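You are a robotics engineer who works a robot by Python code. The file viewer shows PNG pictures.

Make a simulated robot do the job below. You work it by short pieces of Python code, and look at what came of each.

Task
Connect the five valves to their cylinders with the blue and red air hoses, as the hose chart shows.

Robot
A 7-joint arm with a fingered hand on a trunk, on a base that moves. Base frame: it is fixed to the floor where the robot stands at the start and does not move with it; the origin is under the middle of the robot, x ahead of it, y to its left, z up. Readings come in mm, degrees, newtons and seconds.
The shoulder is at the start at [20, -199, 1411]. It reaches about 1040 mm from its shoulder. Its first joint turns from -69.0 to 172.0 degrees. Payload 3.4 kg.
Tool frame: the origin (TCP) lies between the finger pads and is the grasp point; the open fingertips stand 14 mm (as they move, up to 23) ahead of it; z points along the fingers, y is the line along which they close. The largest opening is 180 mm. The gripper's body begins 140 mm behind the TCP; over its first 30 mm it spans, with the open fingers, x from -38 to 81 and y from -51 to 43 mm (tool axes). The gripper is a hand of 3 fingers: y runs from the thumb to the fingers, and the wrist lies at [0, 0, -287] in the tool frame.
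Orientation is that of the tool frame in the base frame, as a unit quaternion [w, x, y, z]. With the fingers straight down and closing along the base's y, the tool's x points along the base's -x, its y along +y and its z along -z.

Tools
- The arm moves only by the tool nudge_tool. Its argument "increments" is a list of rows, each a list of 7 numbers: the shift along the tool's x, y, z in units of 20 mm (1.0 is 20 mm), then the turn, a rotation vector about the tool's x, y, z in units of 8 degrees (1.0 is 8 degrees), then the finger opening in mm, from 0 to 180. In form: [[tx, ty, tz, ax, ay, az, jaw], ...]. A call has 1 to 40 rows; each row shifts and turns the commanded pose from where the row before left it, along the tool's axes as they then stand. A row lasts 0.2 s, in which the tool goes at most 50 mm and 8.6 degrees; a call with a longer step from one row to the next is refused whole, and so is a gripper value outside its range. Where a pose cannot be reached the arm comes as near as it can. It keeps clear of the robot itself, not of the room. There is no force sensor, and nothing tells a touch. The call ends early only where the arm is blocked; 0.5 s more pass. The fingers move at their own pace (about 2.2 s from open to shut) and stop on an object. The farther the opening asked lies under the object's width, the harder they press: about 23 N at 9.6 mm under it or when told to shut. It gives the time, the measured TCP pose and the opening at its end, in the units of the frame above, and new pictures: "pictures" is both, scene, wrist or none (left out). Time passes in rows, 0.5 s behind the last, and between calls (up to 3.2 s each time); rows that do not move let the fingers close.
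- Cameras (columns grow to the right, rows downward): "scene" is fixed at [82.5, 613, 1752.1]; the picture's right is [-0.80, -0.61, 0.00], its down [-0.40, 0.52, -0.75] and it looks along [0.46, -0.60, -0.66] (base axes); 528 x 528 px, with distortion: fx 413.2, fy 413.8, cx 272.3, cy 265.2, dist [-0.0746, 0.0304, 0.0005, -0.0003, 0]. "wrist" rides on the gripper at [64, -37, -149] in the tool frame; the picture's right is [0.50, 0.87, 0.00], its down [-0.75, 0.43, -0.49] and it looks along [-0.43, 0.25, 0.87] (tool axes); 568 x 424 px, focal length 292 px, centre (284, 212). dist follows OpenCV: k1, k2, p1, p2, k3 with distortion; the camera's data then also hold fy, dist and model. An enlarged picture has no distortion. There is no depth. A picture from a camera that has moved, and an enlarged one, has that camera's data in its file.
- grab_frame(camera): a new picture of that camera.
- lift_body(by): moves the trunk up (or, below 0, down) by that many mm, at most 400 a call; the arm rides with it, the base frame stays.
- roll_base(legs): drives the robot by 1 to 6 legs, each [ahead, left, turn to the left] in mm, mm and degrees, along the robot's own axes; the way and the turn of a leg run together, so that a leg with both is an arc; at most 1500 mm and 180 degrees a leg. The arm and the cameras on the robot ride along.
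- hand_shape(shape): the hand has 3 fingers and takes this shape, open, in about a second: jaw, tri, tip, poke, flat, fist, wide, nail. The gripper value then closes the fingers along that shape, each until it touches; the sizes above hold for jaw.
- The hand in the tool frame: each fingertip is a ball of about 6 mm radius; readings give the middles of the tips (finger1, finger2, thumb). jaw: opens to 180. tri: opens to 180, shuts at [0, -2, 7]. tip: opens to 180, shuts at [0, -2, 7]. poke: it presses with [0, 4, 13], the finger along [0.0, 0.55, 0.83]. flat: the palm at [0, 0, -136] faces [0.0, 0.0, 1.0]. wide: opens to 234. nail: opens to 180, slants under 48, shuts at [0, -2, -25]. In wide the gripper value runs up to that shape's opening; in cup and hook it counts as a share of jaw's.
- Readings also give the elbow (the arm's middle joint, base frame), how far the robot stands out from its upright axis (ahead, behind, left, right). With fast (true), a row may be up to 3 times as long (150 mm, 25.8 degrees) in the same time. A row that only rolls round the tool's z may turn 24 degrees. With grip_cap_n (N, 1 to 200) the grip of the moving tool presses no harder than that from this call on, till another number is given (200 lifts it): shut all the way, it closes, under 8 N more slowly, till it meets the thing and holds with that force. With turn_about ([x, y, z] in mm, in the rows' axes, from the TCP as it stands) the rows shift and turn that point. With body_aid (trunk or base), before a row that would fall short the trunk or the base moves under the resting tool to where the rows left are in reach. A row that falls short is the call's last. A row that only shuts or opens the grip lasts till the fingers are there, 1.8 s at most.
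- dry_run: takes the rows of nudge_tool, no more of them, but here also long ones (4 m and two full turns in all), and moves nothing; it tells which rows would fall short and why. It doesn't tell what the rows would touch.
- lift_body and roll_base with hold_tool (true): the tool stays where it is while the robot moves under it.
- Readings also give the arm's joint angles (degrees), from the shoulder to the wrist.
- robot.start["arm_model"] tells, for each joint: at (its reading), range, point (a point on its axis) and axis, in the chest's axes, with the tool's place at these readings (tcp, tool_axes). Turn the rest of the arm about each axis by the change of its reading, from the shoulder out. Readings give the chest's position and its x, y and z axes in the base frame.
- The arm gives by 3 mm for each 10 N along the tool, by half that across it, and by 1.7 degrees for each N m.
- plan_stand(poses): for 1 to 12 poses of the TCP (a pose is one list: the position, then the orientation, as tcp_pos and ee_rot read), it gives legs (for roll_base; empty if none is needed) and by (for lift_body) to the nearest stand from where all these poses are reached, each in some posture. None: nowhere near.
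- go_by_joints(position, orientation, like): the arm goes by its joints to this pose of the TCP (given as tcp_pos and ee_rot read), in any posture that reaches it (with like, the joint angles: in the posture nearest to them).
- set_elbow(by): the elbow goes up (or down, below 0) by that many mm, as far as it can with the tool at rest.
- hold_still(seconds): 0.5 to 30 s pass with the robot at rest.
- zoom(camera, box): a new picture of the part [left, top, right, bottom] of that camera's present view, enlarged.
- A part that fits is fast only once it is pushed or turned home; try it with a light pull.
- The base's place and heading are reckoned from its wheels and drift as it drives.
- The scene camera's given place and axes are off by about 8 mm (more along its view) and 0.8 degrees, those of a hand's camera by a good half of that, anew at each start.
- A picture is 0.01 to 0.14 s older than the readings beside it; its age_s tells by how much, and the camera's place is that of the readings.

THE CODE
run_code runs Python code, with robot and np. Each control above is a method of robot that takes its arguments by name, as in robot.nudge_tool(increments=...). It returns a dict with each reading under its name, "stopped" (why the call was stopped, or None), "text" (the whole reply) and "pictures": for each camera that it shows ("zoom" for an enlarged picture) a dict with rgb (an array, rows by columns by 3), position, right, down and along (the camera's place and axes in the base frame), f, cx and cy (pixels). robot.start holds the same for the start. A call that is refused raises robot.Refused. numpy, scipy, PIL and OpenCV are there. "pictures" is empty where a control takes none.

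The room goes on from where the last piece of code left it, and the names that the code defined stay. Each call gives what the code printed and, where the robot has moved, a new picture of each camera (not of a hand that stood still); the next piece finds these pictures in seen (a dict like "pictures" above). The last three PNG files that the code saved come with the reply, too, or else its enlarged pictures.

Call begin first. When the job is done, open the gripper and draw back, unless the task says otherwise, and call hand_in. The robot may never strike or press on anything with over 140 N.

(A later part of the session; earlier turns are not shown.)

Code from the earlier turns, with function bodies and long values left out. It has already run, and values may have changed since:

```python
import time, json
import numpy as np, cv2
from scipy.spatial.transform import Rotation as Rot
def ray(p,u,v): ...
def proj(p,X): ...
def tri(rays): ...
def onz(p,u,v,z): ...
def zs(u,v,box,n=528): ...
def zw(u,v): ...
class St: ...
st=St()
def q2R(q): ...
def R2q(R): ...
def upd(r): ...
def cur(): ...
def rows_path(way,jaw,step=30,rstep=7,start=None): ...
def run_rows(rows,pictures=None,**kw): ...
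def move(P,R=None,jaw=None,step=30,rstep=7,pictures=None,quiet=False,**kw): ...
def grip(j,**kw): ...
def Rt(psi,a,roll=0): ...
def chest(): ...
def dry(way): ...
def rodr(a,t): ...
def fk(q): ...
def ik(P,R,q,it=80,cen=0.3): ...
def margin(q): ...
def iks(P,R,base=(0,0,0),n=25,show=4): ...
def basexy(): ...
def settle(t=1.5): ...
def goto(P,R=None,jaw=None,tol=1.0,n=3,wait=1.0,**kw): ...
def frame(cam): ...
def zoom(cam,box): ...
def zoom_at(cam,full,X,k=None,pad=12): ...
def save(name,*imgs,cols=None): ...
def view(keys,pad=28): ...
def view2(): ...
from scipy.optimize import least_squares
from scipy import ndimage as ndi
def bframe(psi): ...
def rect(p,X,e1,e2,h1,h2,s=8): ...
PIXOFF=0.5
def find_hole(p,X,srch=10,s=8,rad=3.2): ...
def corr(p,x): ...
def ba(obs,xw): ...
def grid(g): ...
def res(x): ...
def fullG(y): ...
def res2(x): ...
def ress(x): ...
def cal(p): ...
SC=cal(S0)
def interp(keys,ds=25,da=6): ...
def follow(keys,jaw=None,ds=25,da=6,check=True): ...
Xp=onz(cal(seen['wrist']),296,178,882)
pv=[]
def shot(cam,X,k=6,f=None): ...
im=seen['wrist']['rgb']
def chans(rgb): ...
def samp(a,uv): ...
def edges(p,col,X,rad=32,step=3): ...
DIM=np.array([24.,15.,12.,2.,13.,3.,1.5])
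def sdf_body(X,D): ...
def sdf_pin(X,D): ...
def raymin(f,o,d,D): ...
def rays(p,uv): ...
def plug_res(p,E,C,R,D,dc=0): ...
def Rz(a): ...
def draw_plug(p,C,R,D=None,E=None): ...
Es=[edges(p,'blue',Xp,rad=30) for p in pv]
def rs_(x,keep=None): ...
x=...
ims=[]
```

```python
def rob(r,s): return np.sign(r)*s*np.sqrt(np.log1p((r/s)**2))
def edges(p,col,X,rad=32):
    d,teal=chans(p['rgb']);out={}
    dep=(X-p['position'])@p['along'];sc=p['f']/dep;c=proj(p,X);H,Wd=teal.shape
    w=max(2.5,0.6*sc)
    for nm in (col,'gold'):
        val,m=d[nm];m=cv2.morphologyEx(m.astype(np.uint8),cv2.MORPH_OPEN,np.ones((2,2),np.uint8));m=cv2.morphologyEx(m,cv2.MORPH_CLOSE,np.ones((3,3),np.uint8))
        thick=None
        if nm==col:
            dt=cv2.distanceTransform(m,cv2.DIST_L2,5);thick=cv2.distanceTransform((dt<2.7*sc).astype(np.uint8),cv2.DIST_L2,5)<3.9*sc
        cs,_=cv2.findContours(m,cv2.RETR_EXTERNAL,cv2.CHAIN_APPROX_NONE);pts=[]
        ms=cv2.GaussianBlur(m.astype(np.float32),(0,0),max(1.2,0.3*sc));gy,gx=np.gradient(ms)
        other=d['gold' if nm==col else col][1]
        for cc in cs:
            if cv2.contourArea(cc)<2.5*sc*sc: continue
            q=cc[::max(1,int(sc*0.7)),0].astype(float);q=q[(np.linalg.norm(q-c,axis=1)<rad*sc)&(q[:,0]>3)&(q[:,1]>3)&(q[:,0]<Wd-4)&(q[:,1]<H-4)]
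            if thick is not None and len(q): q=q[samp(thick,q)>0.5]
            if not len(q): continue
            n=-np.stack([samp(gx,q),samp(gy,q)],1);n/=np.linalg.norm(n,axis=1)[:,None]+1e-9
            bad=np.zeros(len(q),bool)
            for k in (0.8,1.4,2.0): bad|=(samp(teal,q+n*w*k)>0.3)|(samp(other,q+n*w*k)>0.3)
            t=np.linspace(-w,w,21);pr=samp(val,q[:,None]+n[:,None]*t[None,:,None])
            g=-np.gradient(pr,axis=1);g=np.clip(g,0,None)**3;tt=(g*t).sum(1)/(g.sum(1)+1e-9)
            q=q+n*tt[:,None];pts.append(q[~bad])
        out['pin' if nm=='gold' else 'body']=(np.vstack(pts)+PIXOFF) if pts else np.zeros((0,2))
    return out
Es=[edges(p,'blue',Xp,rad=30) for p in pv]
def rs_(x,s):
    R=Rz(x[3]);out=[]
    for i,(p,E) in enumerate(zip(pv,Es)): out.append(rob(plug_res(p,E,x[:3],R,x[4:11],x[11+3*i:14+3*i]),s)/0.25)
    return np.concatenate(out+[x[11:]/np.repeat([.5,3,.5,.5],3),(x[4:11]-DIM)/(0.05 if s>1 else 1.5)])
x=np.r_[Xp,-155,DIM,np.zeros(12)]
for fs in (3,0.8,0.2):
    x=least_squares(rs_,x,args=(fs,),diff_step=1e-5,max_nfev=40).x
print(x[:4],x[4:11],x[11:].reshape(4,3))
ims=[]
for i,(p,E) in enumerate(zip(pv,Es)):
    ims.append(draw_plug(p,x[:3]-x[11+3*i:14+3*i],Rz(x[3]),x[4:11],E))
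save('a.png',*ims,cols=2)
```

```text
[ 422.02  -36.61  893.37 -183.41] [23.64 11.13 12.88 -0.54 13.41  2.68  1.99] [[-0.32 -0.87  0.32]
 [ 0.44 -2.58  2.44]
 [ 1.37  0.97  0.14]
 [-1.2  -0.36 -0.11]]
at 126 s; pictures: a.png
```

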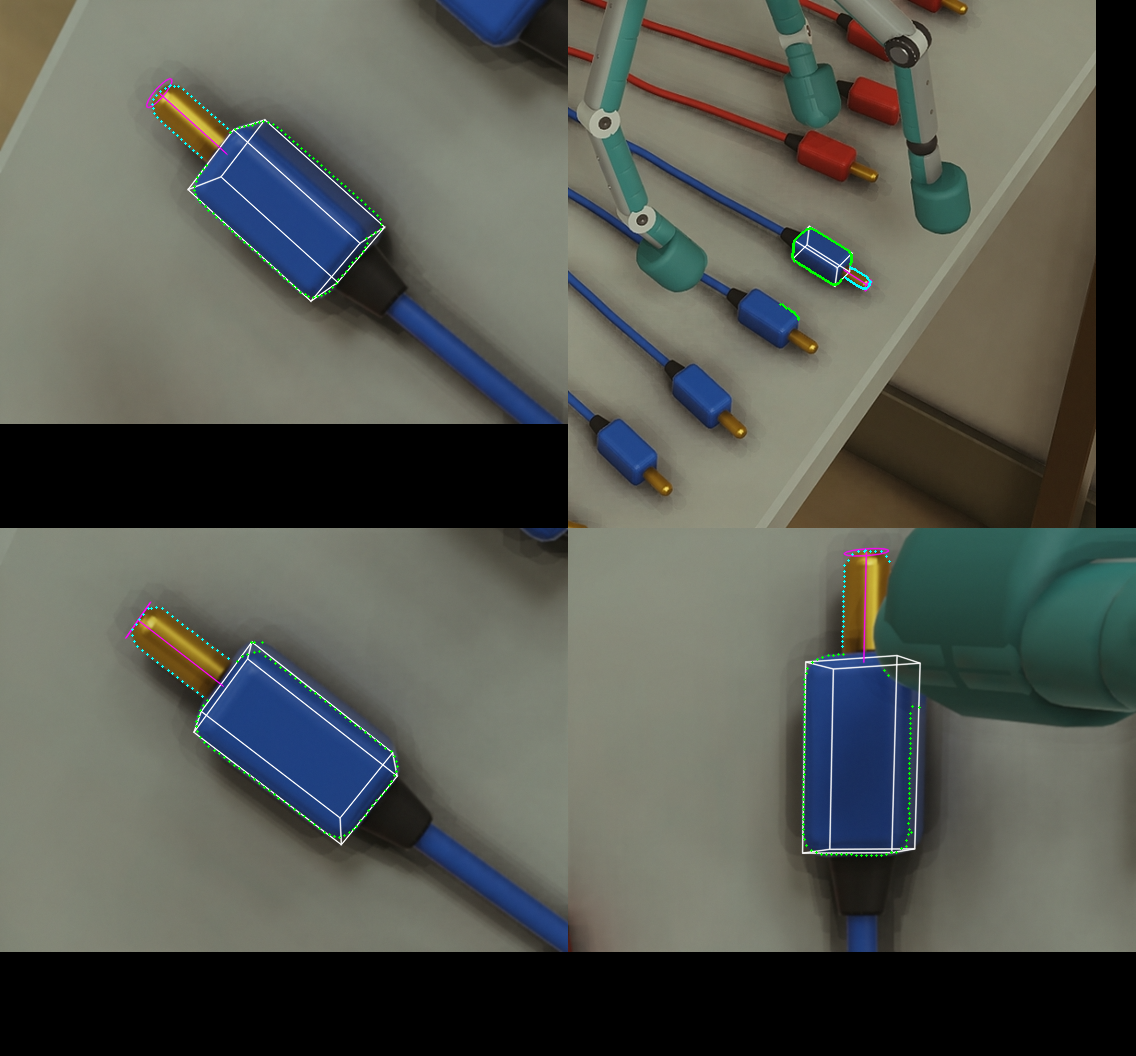

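```python
print([tuple(int(c) for c in pv[3]['rgb'][260,u]) for u in range(330,366,3)])
def chans(rgb):
    f=cv2.GaussianBlur(rgb.astype(np.float32),(0,0),0.8);R,G_,B=f[...,0],f[...,1],f[...,2];S=R+G_+B+20;q=S**0.7
    d={}
    d['blue']=((B-0.5*(R+G_))/q,((B-G_)/S>0.05)&((B-R)/S>0.10))
    d['red']=((R-0.5*(G_+B))/q,((R-G_)/S>0.2)&((G_-B)<0.42*(R-G_)))
    d['gold']=((0.5*(R+G_)-B)/q,((G_-B)/S>0.17)&(R>G_)&((G_-B)>0.7*(R-G_)))
    teal=((G_-R)/S>0.09)&((B-G_)/S<0.02)
    return d,teal
def lm(f,x,it=25,h=0.02):
    x=np.array(x,float);lam=1e-3;r=f(x)
    for i in range(it):
        J=np.stack([(f(x+h*e)-r)/h for e in np.eye(len(x))],1);A=J.T@J;g=J.T@r;okk=False
        for k in range(8):
            dx=-np.linalg.solve(A+lam*np.diag(np.diag(A)+1e-6),g);r2=f(x+dx)
            if r2@r2<r@r: okk=True;break
            lam*=5
        if not okk: break
        x=x+dx;r=r2;lam/=5
        if np.abs(dx).max()<0.005: break
    return x,r,A
Es=[edges(p,'blue',Xp,rad=30) for p in pv]
x=np.r_[422,-36.6,893,-183,DIM,np.zeros(12)]
for fs in (1.5,0.5,0.2):
    x,r_,A=lm(lambda x:rs_(x,fs),x)
    print(x[:4],x[4:11],x[11:].reshape(4,3).ravel(),np.sqrt(np.mean(r_**2))*.25)
ims=[]
for i,(p,E) in enumerate(zip(pv,Es)):
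    ims.append(draw_plug(p,x[:3]-x[11+3*i:14+3*i],Rz(x[3]),x[4:11],E))
save('a.png',*ims,cols=2)
```

```text
[(38, 57, 102), (32, 50, 94), (29, 47, 90), (30, 46, 85), (47, 57, 84), (52, 59, 83), (49, 56, 79), (46, 54, 75), (43, 49, 67), (37, 37, 39), (37, 36, 33), (41, 40, 37)]
[ 422.29  -36.97  889.54 -182.92] [24.45 14.15 11.87  2.34 13.12  2.82  1.5 ] [ 0.57 -0.07  0.34  2.63 -7.23 -6.88  1.21  0.89 -0.05 -0.75 -0.16  0.03] 0.7457956776409462
[ 422.16  -37.2   888.71 -182.83] [25.39 13.61 13.58  3.02 13.05  2.8   2.17] [ 0.64 -0.04  0.3  -0.63 -1.17  0.59  1.05  0.78 -0.15 -0.7  -0.2  -0.05] 0.28989112477987267
[ 422.31  -37.1   888.82 -182.81] [25.48 13.64 13.6   3.1  13.01  2.8   2.18] [ 0.69 -0.02  0.18 -0.5  -1.02  0.77  1.22  0.87 -0.07 -0.53 -0.11  0.06] 0.1483671501450032
at 126 s; pictures: a.png
```

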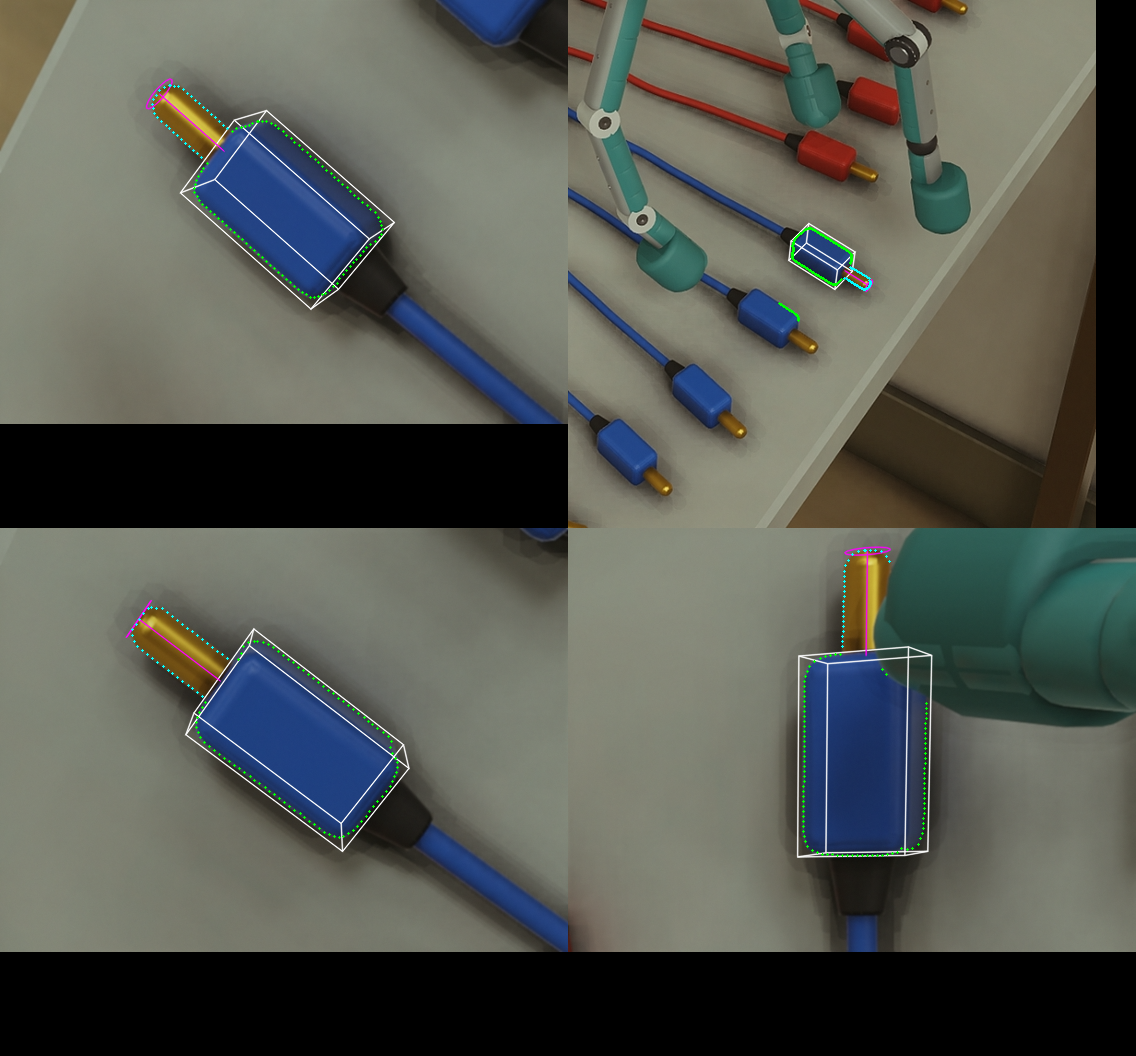

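```python
DIM=np.array([25.5,13.6,13.6,3.1,13.0,2.8,2.18]);ZP=888.8
follow([[440,-70,945,-130,55],[480,-30,1100,-100,60],[560,60,1120,0,55]],jaw=18)
P=np.array([560,150,1150.]);d=P-SC['position'];d/=np.linalg.norm(d)
z=np.array([0.6,0.6,-0.4]);z-=d*(z@d);z/=np.linalg.norm(z);R=np.stack([d,np.cross(z,d),z],1);print(R)
r=dry([(P,R)])
if 'every row' in r['text']:
    goto(P,R,tol=2)
    p,Rr=cur();zz=shot('scene',p+Rr@[0,0,-30],5)
    im=rect(zz,p+Rr@[13,0,-30],Rr[:,1],Rr[:,2],60,55,s=7).copy()
    for k in range(-60,61,10):
        cv2.line(im,(int((k+60)*7),0),(int((k+60)*7),im.shape[0]),(255,255,255) if k==0 else (190,190,190),1);cv2.putText(im,str(k),(int((k+60)*7)+2,12),0,0.4,(255,255,0))
    for k in range(-80,21,10):
        cv2.line(im,(0,int((k+85)*7)),(im.shape[1],int((k+85)*7)),(255,255,255) if k==0 else (190,190,190),1);cv2.putText(im,str(k),(2,int((k+85)*7)-2),0,0.4,(255,255,0))
    for t in st.r['fingertips']: cv2.circle(im,(int((t[1]+60)*7),int((t[2]+85)*7)),42,(255,0,0),1)
    save('a.png',im);print(st.r['fingertips'])
```

```text
followed to [ 561.7   58.4 1122.9] elb [ 307. -287. 1447.] q [ 113.   43. -119.  137.   56.  -73.  -78.]
[[ 0.52 -0.68  0.51]
 [-0.52  0.22  0.83]
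 [-0.67 -0.7  -0.24]]
every row is in reach
fingertips at the last pose, as now bent (base frame): [[565.0, 151.0, 1133.0], [551.0, 164.0, 1150.0], [574.0, 154.0, 1157.0]]
at [ 560.   149.6 1149.5] err [ 0.  -0.4 -0.5] 0.04 n 3 grip 18.7 elb [ 197. -376. 1252.] q [ 62.  64. -88. 124.  -2.  -5. -68.]
[[12.7, 8.5, 6.3], [-14.4, 7.9, 7.7], [0.0, -15.0, 7.7]]
at 140 s; pictures: scene, wrist, a.png
```

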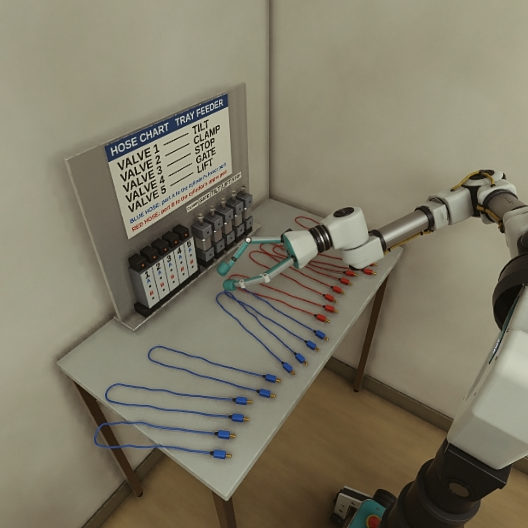

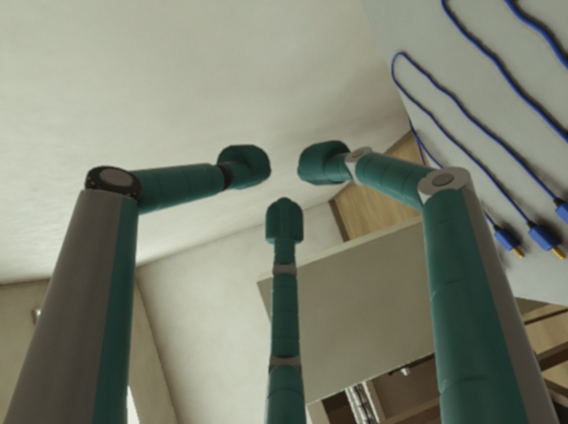

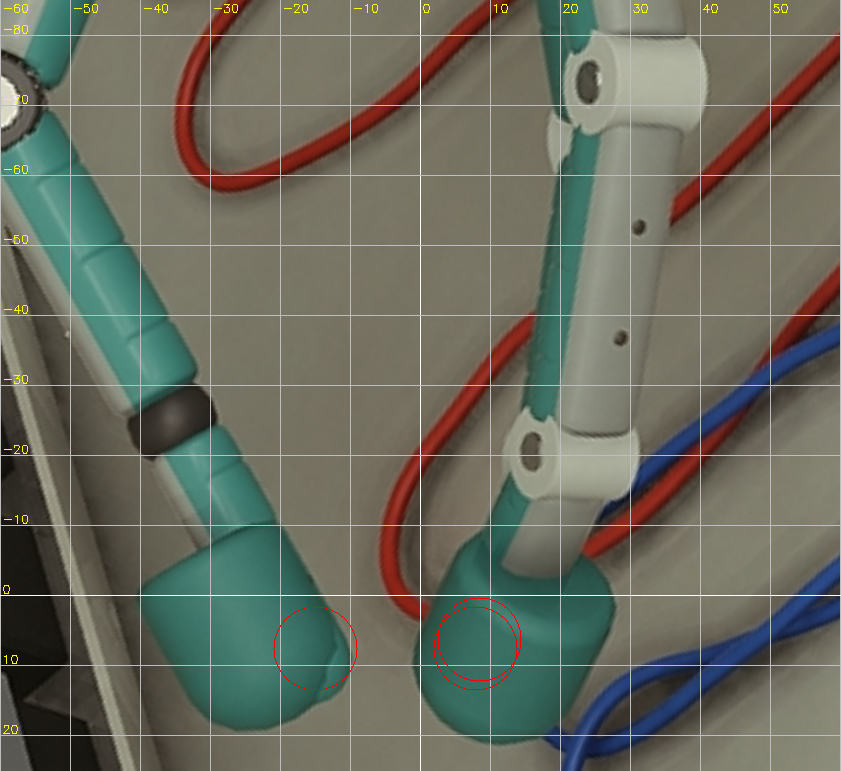

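```python
goto([560,-60,1150],Rt(0,55),tol=5)
def plan(z=884,x=(360,900),y=(-560,520),s=1.2,tiles=None):
    f=frame('scene');f['cam']='scene'
    X0=np.array([(x[0]+x[1])/2,(y[0]+y[1])/2,z]);h1,h2=(y[1]-y[0])/2,(x[1]-x[0])/2
    cs=np.array([[a,b,z] for a in x for b in y]);out=None
    uv=proj(cal(f),cs);lo=np.clip(uv.min(0),0,528);hi=np.clip(uv.max(0),0,528)
    n=int(np.ceil((hi-lo).max()/170));w=(hi-lo).max()/n+6
    for i in range(n):
        for j in range(n):
            x0=np.clip(lo[0]+i*(w-6)-3,0,528-w);y0=np.clip(lo[1]+j*(w-6)-3,0,528-w)
            im=rect(cal(zoom('scene',[x0,y0,x0+w,y0+w])),X0,np.array([0,-1.,0]),np.array([-1.,0,0]),h1,h2,s)
            bad=ndi.binary_dilation((im[...,0]==255)&(im[...,1]==0)&(im[...,2]==255),iterations=2)
            if out is None: out=np.zeros_like(im)
            out[~bad]=im[~bad]
    for yy in range(int(np.ceil(y[0]/100))*100,y[1],100):
        u=int((y[1]-yy)*s);cv2.line(out,(u,out.shape[0]-10),(u,out.shape[0]),(255,255,0),1);cv2.putText(out,str(yy),(u+2,out.shape[0]-4),0,0.4,(255,255,0))
        for xx in range(int(np.ceil(x[0]/100))*100,x[1],100): cv2.drawMarker(out,(u,int((x[1]-xx)*s)),(255,255,0),cv2.MARKER_CROSS,5)
    for xx in range(int(np.ceil(x[0]/100))*100,x[1],100):
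        v=int((x[1]-xx)*s);cv2.putText(out,str(xx),(2,v+4),0,0.4,(255,255,0))
    return out
goto([560,-150,1300],Rt(0,55),tol=10,n=1) if False else None
save('a.png',plan())
```

```text
at [ 557.9  -61.5 1149. ] err [-2.1 -1.5 -1. ] 0.18 n 1 grip 18.7 elb [ 206. -373. 1433.] q [ 122.   62. -123.  140.   59.  -69.  -95.]
at 144 s; pictures: scene, wrist, a.png
```

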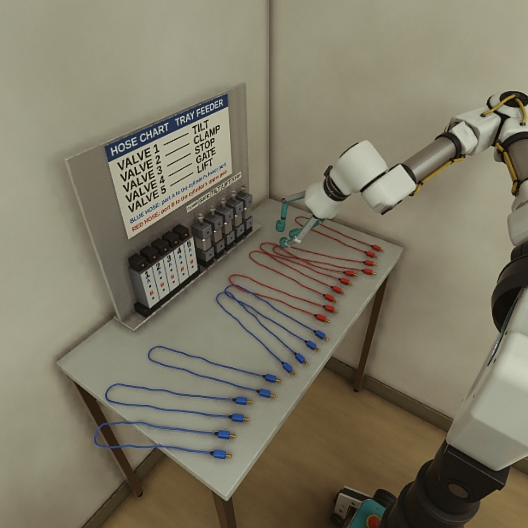

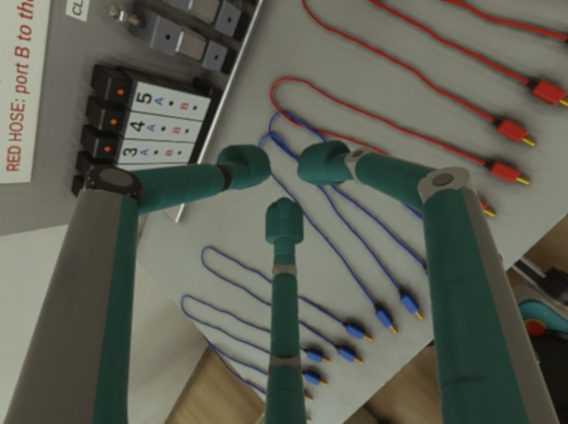

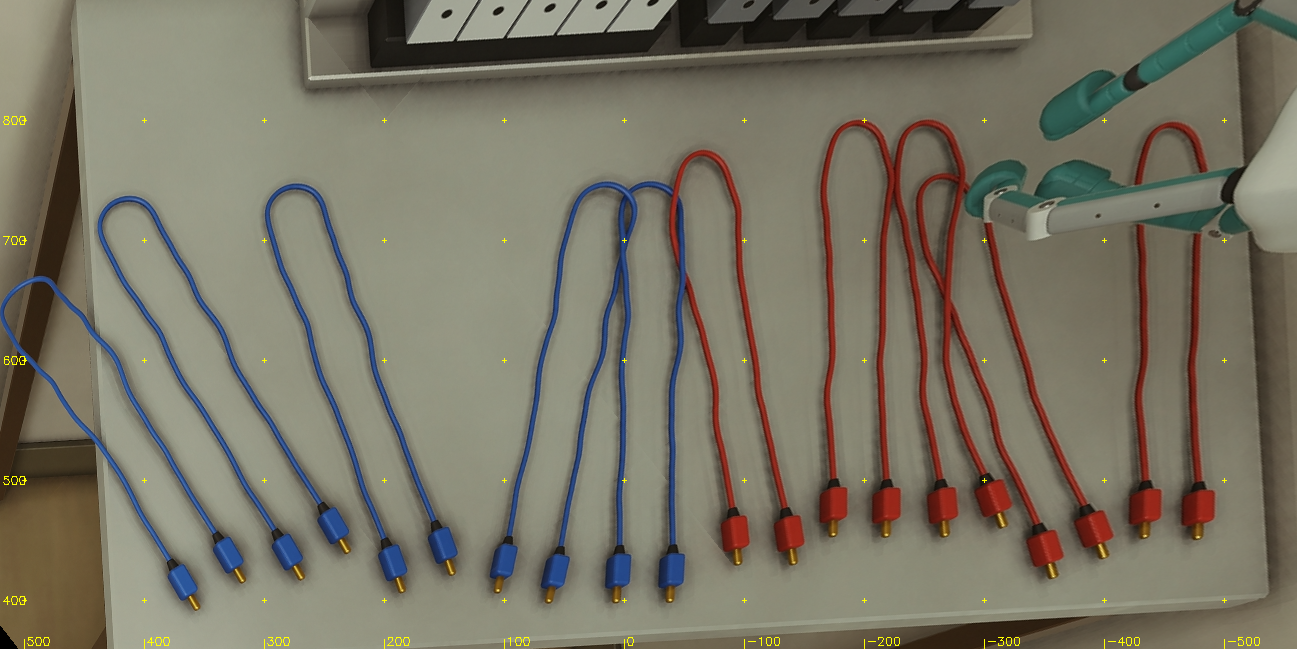

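```python
ZT=881.8
def step(d,R=None,jaw=None,n=1,wait=0,**kw):
    p,Rr=cur()
    if jaw is not None: st.jaw=jaw
    t=Rr.T@np.array(d,float)/20/n
    r=upd(robot.nudge_tool(increments=[[*map(float,t),0,0,0,float(st.jaw)]]*n+[[0,0,0,0,0,0,float(st.jaw)]]*wait,**kw));return r
def tipsW():
    p,R=cur();return p+np.array(st.r['fingertips'])@R.T
goto([680,130,1000],Rt(3,45),tol=5,n=1)
goto([690,150,ZT+10.3+24],Rt(3,45),tol=1)
z0=cur()[0][2]
for i in range(1,15):
    step([0,0,-1.5],wait=2);p,R=cur();t=tipsW()
    lag=p[2]-(z0-1.5*i)
    print(i,p,'lag %.1f'%lag,'ball h',t[:,2]-ZT,np.array(st.r['fingertips']).ravel())
    if lag>2.5: break
zz=shot('scene',p,6);zw_=shot('wrist',p,3);save('a.png',zz,zw_)
step([0,0,40],n=3);
```

```text
at [ 681.9  130.  1001.4] err [1.9 0.  1.4] 0.37 n 1 grip 18.7 elb [ 375. -199. 1350.] q [  94.   28. -124.  111.   29.  -64.  -72.]
at [689.3 150.9 917.2] err [-0.7  0.9  1.1] 0.16 n 3 grip 18.7 elb [ 386. -164. 1292.] q [  86.   22. -126.  101.   23.  -60.  -68.]
1 [690.4 151.9 914.8] lag -0.9 ball h [22.59 21.91 38.13] [ 12.7   8.5   6.3 -14.4   7.9   7.7   0.  -15.    7.7]
2 [689.4 149.3 913.6] lag -0.6 ball h [21.35 20.75 36.94] [ 12.7   8.5   6.3 -14.4   7.9   7.7   0.  -15.    7.7]
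3 [688.8 150.4 911.6] lag -1.1 ball h [19.35 18.75 34.94] [ 12.7   8.5   6.3 -14.4   7.9   7.7   0.  -15.    7.7]
4 [691.1 149.9 912.1] lag 0.9 ball h [19.85 19.25 35.44] [ 12.7   8.5   6.3 -14.4   7.9   7.7   0.  -15.    7.7]
5 [689.9 150.2 909.7] lag 0.0 ball h [17.45 16.85 33.04] [ 12.7   8.5   6.3 -14.4   7.9   7.7   0.  -15.    7.7]
6 [689.5 149.8 908.8] lag 0.6 ball h [16.59 15.91 32.13] [ 12.7   8.5   6.3 -14.4   7.9   7.7   0.  -15.    7.7]
7 [689.9 150.2 906.2] lag -0.5 ball h [13.99 13.31 29.53] [ 12.7   8.5   6.3 -14.4   7.9   7.7   0.  -15.    7.7]
8 [691.  149.1 905.5] lag 0.3 ball h [13.29 12.61 28.83] [ 12.7   8.5   6.3 -14.4   7.9   7.7   0.  -15.    7.7]
9 [689.2 149.8 904.3] lag 0.6 ball h [12.05 11.45 27.64] [ 12.7   8.5   6.3 -14.4   7.9   7.7   0.  -15.    7.7]
10 [689.8 147.9 901.5] lag -0.7 ball h [ 9.25  8.65 24.84] [ 12.7   8.5   6.3 -14.4   7.9   7.7   0.  -15.    7.7]
11 [689.8 149.9 899.9] lag -0.8 ball h [ 7.69  7.01 23.23] [ 12.7   8.5   6.3 -14.4   7.9   7.7   0.  -15.    7.7]
12 [690.6 149.3 898.1] lag -1.1 ball h [ 5.89  5.21 21.43] [ 12.7   8.5   6.3 -14.4   7.9   7.7   0.  -15.    7.7]
13 [689.3 149.4 898. ] lag 0.3 ball h [ 6.53  6.64 21.34] [ 13.7   6.5   7.2 -13.7   6.4   7.1   0.  -15.    7.7]
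14 [688.9 149.1 898. ] lag 1.8 ball h [ 7.06  6.31 21.33] [ 13.2   6.4   6.6 -13.    6.3   7.6   0.  -15.    7.7]
at 165 s; pictures: scene, wrist, a.png
```

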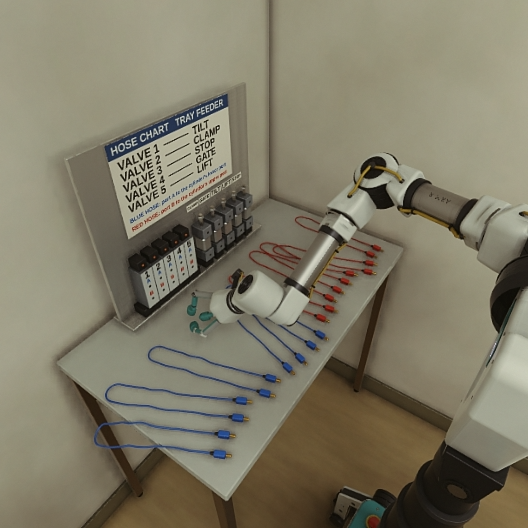

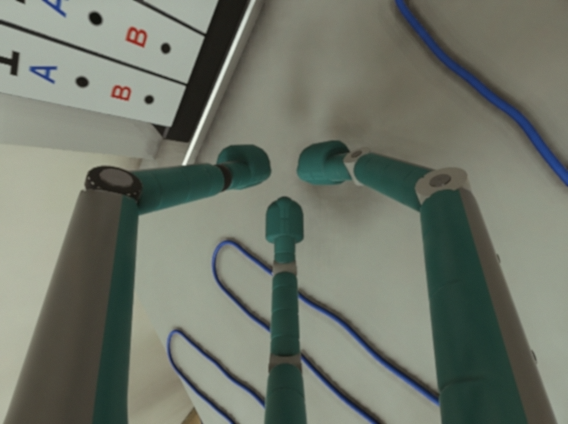

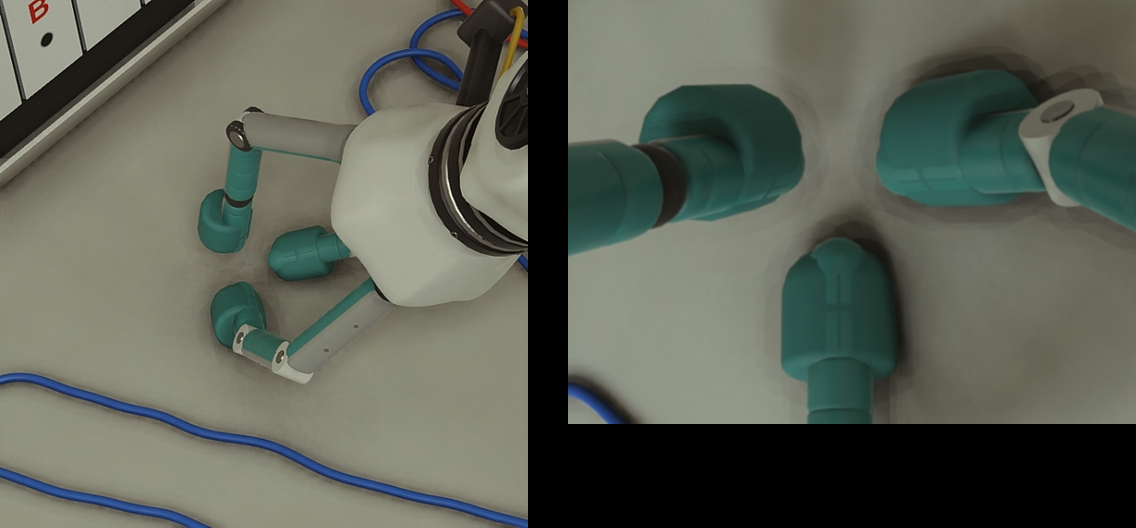

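```python
def fit_table(imgs,col,C0,yaw0,zs=0.05,rad=30,tilt=False,sig=None):
    C0=np.array([C0[0],C0[1],ZP if len(C0)<3 else C0[2]],float)
    Es=[edges(p,col,C0,rad) for p in imgs];n=len(imgs)
    sig=sig or [0.01]*n
    def Rof(x): return Rz(x[3])@Rot.from_euler('yx',x[4:6],degrees=True).as_matrix()
    def f(x,s):
        out=[rob(plug_res(p,E,x[:3],Rof(x),DIM,x[6+3*i:9+3*i] if n>1 else 0),s)/0.3 for i,(p,E) in enumerate(zip(imgs,Es))]
        return np.concatenate(out+[[(x[2]-ZP)/zs],x[4:6]/(10 if tilt else 0.05),x[6:]/np.repeat(sig,3) if n>1 else []])
    x=np.r_[C0,yaw0,0,0,np.zeros(3*n if n>1 else 0)]
    for s in (4,1,0.3): x,r,A=lm(lambda x:f(x,s),x,it=12)
    rr=np.concatenate([plug_res(p,E,x[:3],Rof(x),DIM,x[6+3*i:9+3*i] if n>1 else 0) for i,(p,E) in enumerate(zip(imgs,Es))])
    return dict(C=x[:3],yaw=x[3],R=Rof(x),tilt=x[4:6],inl=int((np.abs(rr)<0.5).sum()),n=len(rr),E=Es,dc=x[6:].reshape(-1,3))
goto([640,150,1050],Rt(3,45),tol=8,n=1)
goto([720,60,1200],Rt(3,35),tol=8,n=1)
init={'b1L':(415,368,-150),'b1R':(438,330,-150),'b2L':(440,281,-150),'b2R':(462,243,-150),'b3L':(432,193,-162),'b3R':(447,152,-162),'b4L':(433,100,-192),'b4R':(425,57,-192),'b5L':(425,5,-183),'b5R':(424,-38,-183),
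'r1L':(456,-90,-175),'r1R':(456,-135,-172),'r2L':(480,-172,-180),'r2R':(480,-215,-180),'r3L':(480,-262,-175),'r3R':(485,-305,-160),'r4L':(444,-347,-163),'r4R':(460,-387,-160),'r5L':(480,-430,-180),'r5R':(478,-474,-180)}
plugs={};f=frame('scene');t0=time.time()
for k,(x_,y_,a_) in init.items():
    z=shot('scene',np.array([x_,y_,ZP]),6,f=f)
    F=fit_table([z],'blue' if k[0]=='b' else 'red',(x_,y_),a_,rad=27);plugs[k]=F
    print(k,F['C'],'%.1f'%F['yaw'],F['inl'],F['n'])
print(time.time()-t0)
save('a.png',shot('scene',np.array([710,-20,884.]),6),shot('scene',np.array([720,-250,884.]),6))
```

```text
at [ 641.3  150.9 1050.6] err [1.3 0.9 0.6] 0.30 n 1 grip 16.6 elb [ 378. -192. 1382.] q [  99.   27. -121.  120.   34.  -71.  -70.]
at [ 716.7   59.3 1201. ] err [-3.3 -0.7  1. ] 0.28 n 1 grip 16.6 elb [ 322. -272. 1434.] q [ 110.   40. -119.  120.   35.  -64.  -82.]
b1L [413.29 369.73 888.81] -149.9 271 271
b1R [435.87 331.88 888.8 ] -149.7 262 262
b2L [438.34 282.95 888.81] -150.2 254 254
b2R [460.29 244.86 888.8 ] -150.2 247 247
b3L [429.49 195.55 888.8 ] -160.7 228 231
b3R [443.84 154.19 888.8 ] -160.7 219 219
b4L [430.07 103.59 888.8 ] -192.1 175 175
b4R [421.78  60.84 888.8 ] -192.7 171 171
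b5L [422.17   8.76 888.8 ] -183.7 178 207
b5R [422.73 -35.56 888.8 ] -183.1 187 187
r1L [453.43 -88.21 888.8 ] -174.0 183 212
r1R [ 453.51 -132.89  888.8 ] -171.0 181 245
r2L [ 477.28 -169.74  888.8 ] -180.6 170 236
r2R [ 476.71 -213.58  888.8 ] -180.6 164 218
r3L [ 476.89 -260.12  888.8 ] -174.9 166 236
r3R [ 482.98 -302.1   888.8 ] -159.5 177 220
r4L [ 441.36 -344.97  888.8 ] -162.7 170 234
r4R [ 457.16 -385.37  888.8 ] -158.6 165 271
r5L [ 475.59 -428.01  888.8 ] -181.2 144 224
r5R [ 474.97 -472.17  888.8 ] -181.3 146 187
33.84193468093872
at 172 s; pictures: scene, wrist, a.png
```

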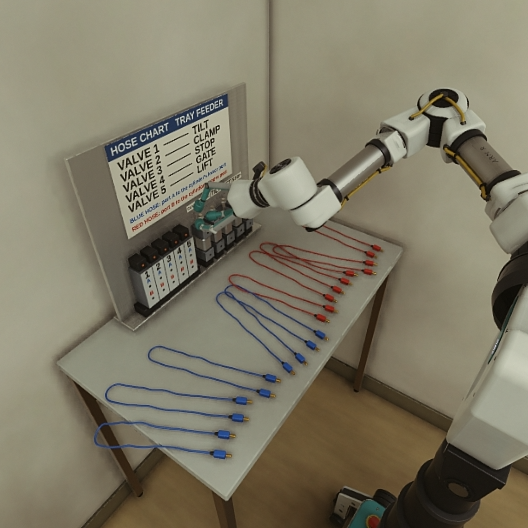

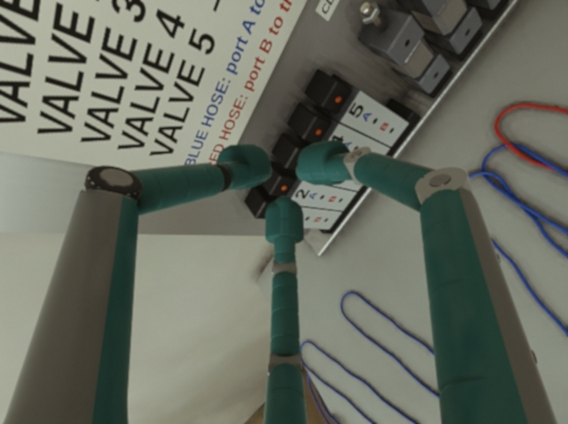

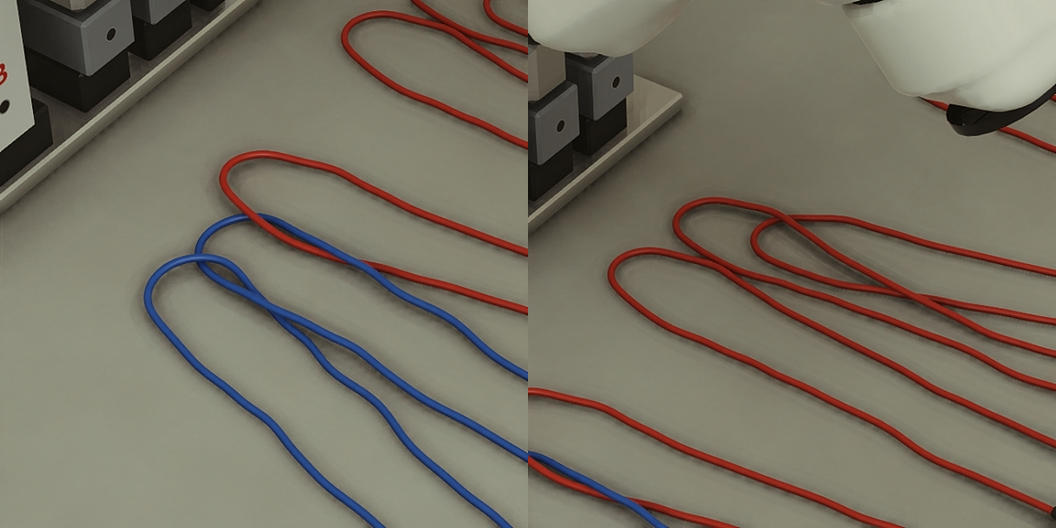

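```python
FL=np.array([0,7.5,7.]);BACK=5.5;AT=45
def grasp_pose(C,yaw,h,a=None):
    R=Rt(yaw,a or AT);pdir=Rz(yaw)[:,0]
    F=np.array([C[0],C[1],ZT+h])-BACK*pdir
    return F-R@FL,R
F=plugs['r1R'];P,R=grasp_pose(F['C'],F['yaw'],45)
ok=follow([[*cur()[0],3,35],[600,0,1080,-40,60],[500,-80,1020,-110,65],[P[0],P[1],P[2]+40,F['yaw'],50]],jaw=30)
if ok:
    goto(P,R,tol=2)
    w=shot('wrist',F['C'],4);s_=shot('scene',F['C'])
    F2=fit_table([w],'red',F['C'],F['yaw'],rad=27);print(F2['C'],F2['yaw'],F2['inl'],F2['n'])
    save('a.png',draw_plug(w,F2['C'],F2['R'],E=F2['E'][0]),s_)
```

```text
followed to [ 458.9 -131.   976.9] elb [ 343. -259. 1345.] q [  93.   39. -112.   85.  117. -103.   35.]
at [ 457.8 -133.6  937.6] err [-0.79 -1.51  0.55] 0.46 n 2 grip 28.0 elb [ 358. -232. 1312.] q [  89.   34. -114.   76.  118. -104.   30.]
[ 454.29 -134.53  888.8 ] -170.89631032180415 87 103
at 182 s; pictures: scene, wrist, a.png
```

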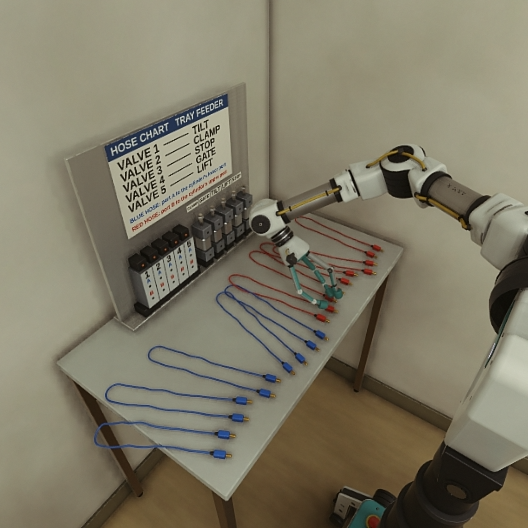

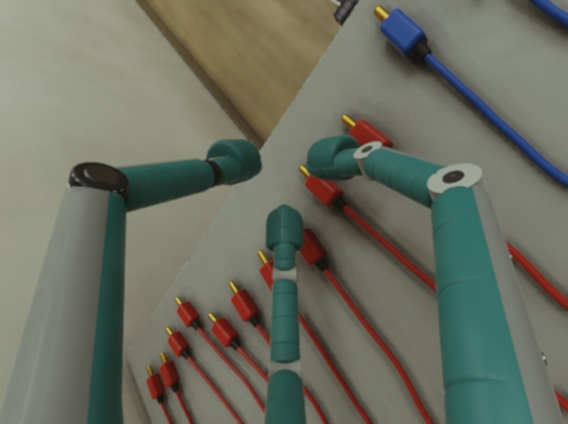

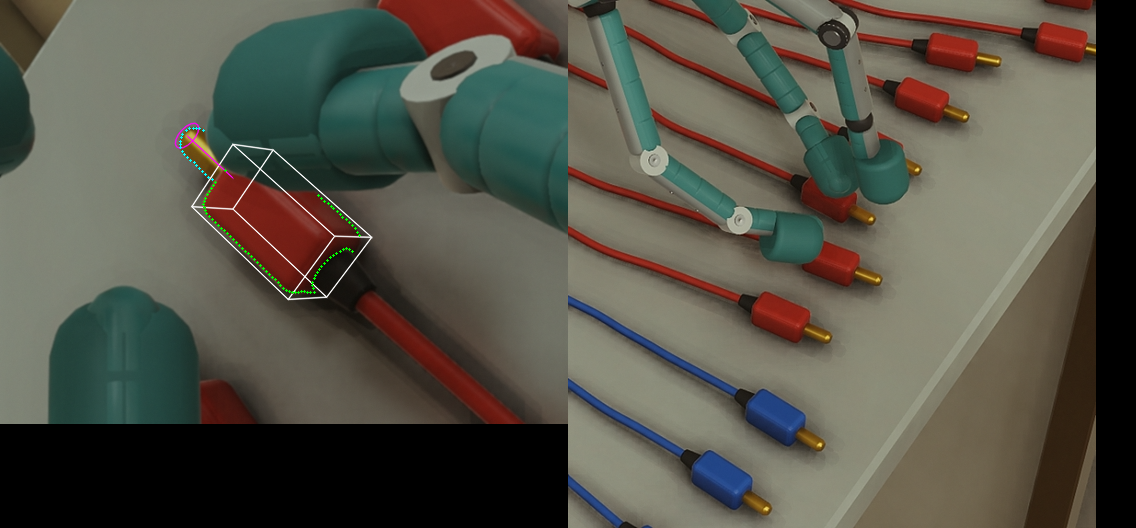

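```python
P,R=grasp_pose(F2['C'],F2['yaw'],14)
run_rows(rows_path([(P,R)],30,step=10));settle(1.0);print(cur()[0]-P)
w=shot('wrist',F2['C'],4);F3=fit_table([w],'red',F2['C'],F2['yaw'],rad=27);print(F3['C'],F3['yaw'],F3['inl'],F3['n'])
P,R=grasp_pose(F3['C'],F3['yaw'],7.8)
run_rows(rows_path([(P,R)],30,step=3));settle(1.0);print(cur()[0]-P,st.r['fingertips'],st.r['grip_width'])
print((tipsW()-F3['C'])@F3['R'])
w2=shot('wrist',F2['C'],4);s_=shot('scene',F['C'])
save('a.png',draw_plug(w,F3['C'],F3['R'],E=F3['E'][0]),w2,s_)
```

```text
[-1.67 -0.68  0.35]
[ 452.79 -134.31  888.8 ] -170.7829819218953 103 118
[-0.77  0.48  2.65] [[18.0, 12.0, 7.8], [-17.8, 10.0, 7.2], [-0.2, -20.9, 8.5]] 28.0
[[ -7.7  -18.54  -0.32]
 [ -6.45  17.25   1.61]
 [ 16.41  -0.57  22.26]]
at 187 s; pictures: scene, wrist, a.png
```

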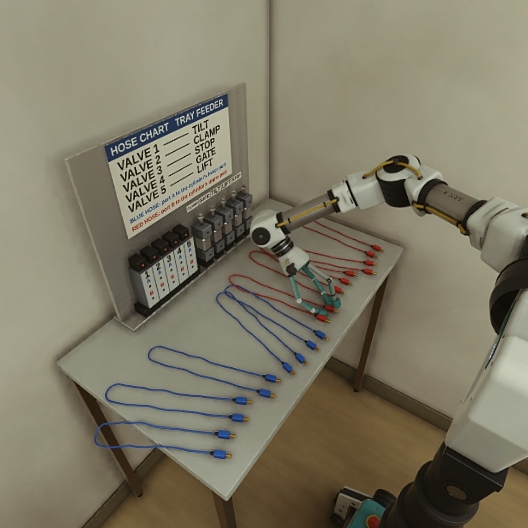

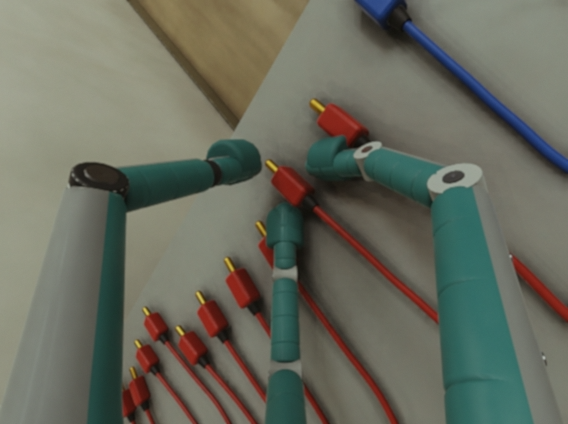

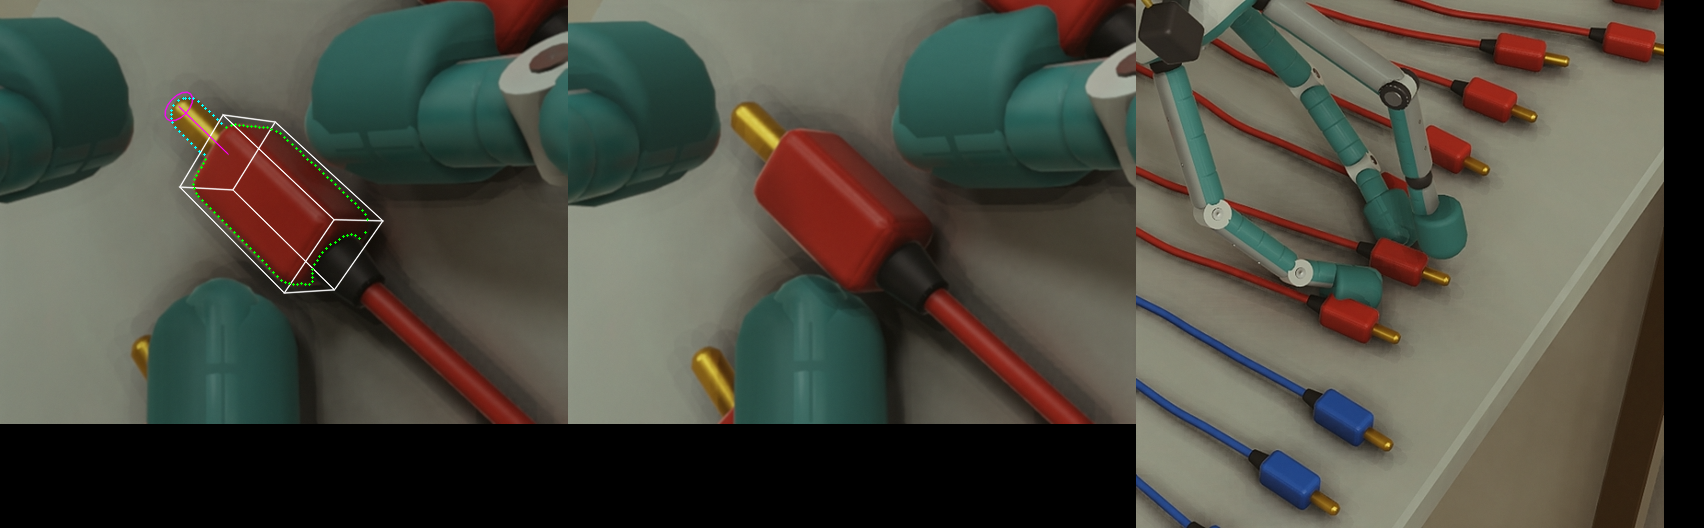

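```python
def rd(tag=''): print(tag,'tcp',cur()[0],'grip',st.r['grip_width'],'tips',np.array(st.r['fingertips']).ravel())
grip(22);settle(.5);rd('22')
step([0,0,-2.2],wait=2);rd('down');print((tipsW()-F3['C'])@F3['R'])
ims=[]
for j in (17,12,8):
    grip(j);settle(.7);rd(j);ims.append(shot('wrist',F3['C'],4))
print((tipsW()-F3['C'])@F3['R'])
save('a.png',*ims,shot('scene',F['C']),cols=2)
```

```text
22 tcp [ 457.6 -133.4  900.9] grip 22.1 tips [ 15.6   8.8   7.3 -14.3   8.8   7.4   0.  -18.2   6.9]
down tcp [ 457.7 -134.5  900.5] grip 22.9 tips [ 15.6   8.8   7.3 -13.8   6.6   7.3   0.  -18.2   6.9]
[[ -6.07 -14.61   0.31]
 [ -4.32  14.78   1.88]
 [ 13.     0.86  19.54]]
17 tcp [ 457.2 -135.1  898.7] grip 18.3 tips [ 13.4   8.7   7.3 -13.    7.6   7.6   0.  -14.8   6.8]
12 tcp [ 457.  -135.4  898.6] grip 15.9 tips [ 11.6   5.3   5.8 -10.9   4.    6.7   0.1  -8.2   3.9]
8 tcp [ 456.9 -135.4  898.9] grip 15.9 tips [ 11.2   3.8   5.8 -10.4   3.8   6.2  -0.5  -5.4   2.4]
[[-2.58 -9.51  3.36]
 [-2.12 12.09  2.98]
 [ 1.64  2.2  12.21]]
at 195 s; pictures: scene, wrist, a.png
```

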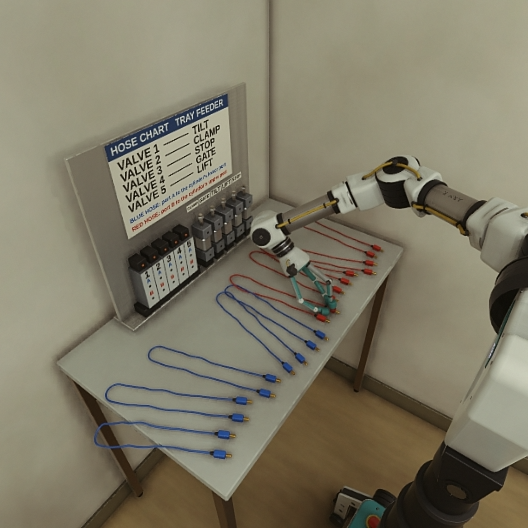

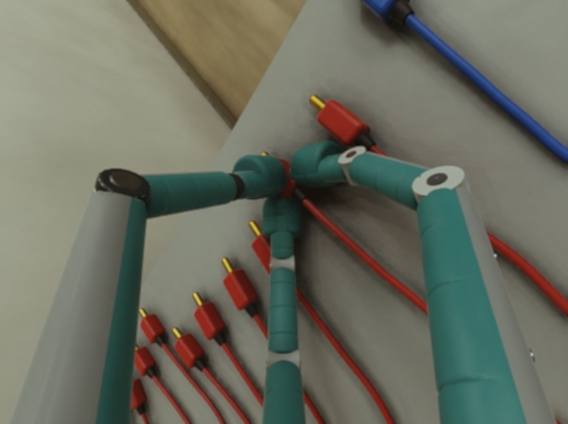

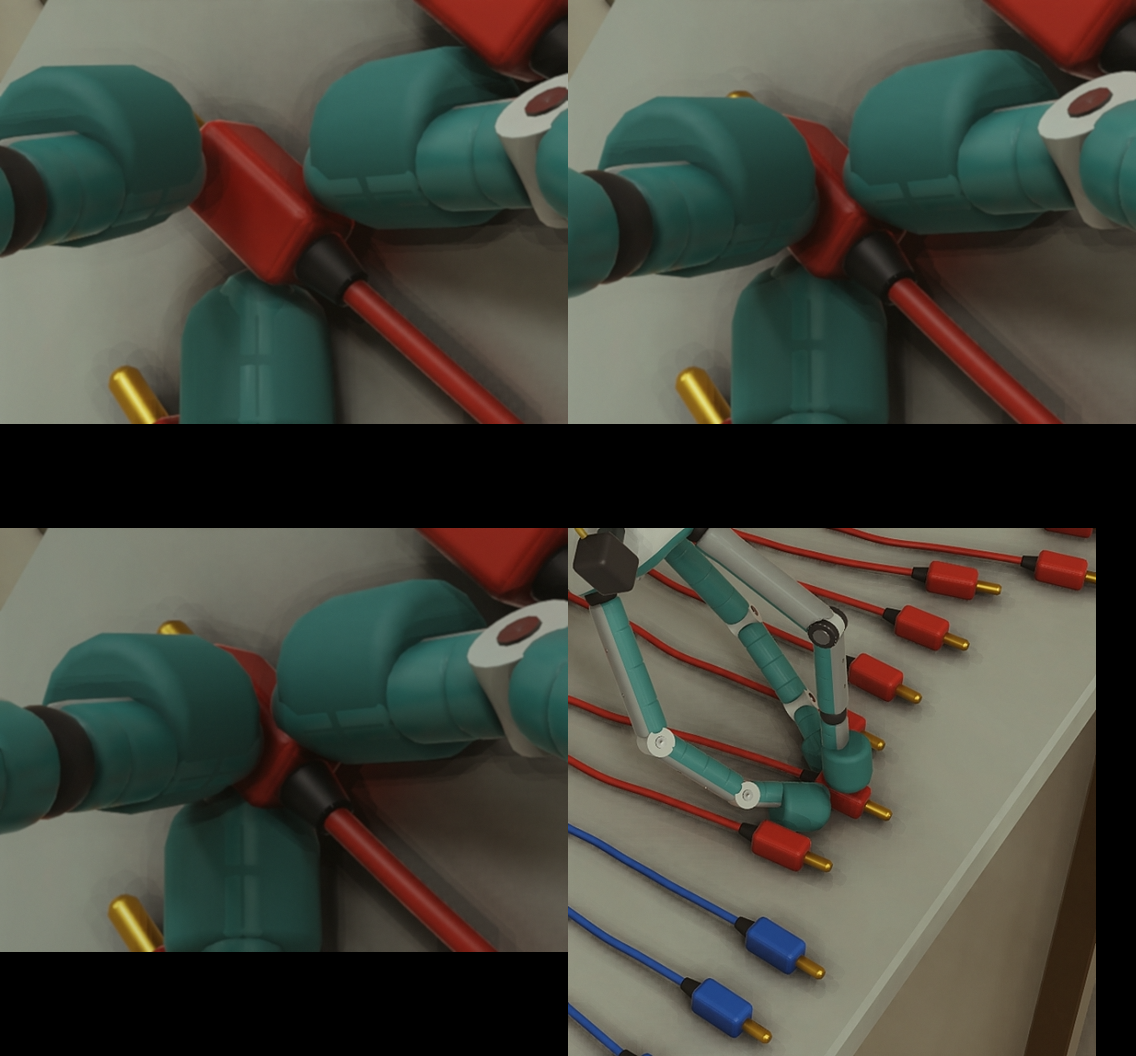

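```python
step([0,0,8],n=2,wait=2);rd('up8')
ims=[shot('wrist',cur()[0],4),shot('scene',cur()[0])]
step([0,0,35],n=4,wait=3);rd('up43')
ims+=[shot('wrist',cur()[0],4),shot('scene',cur()[0])]
save('a.png',*ims,cols=2)
```

```text
up8 tcp [ 458.  -136.2  906.7] grip 13.8 tips [ 11.1   4.1   5.6 -10.2   5.    6.4   0.2  -5.1   3.6]
up43 tcp [ 457.1 -134.6  941.1] grip 14.6 tips [ 10.7   6.6   5.7 -10.2   5.    6.4  -0.4  -5.8   4.4]
at 198 s; pictures: scene, wrist, a.png
```

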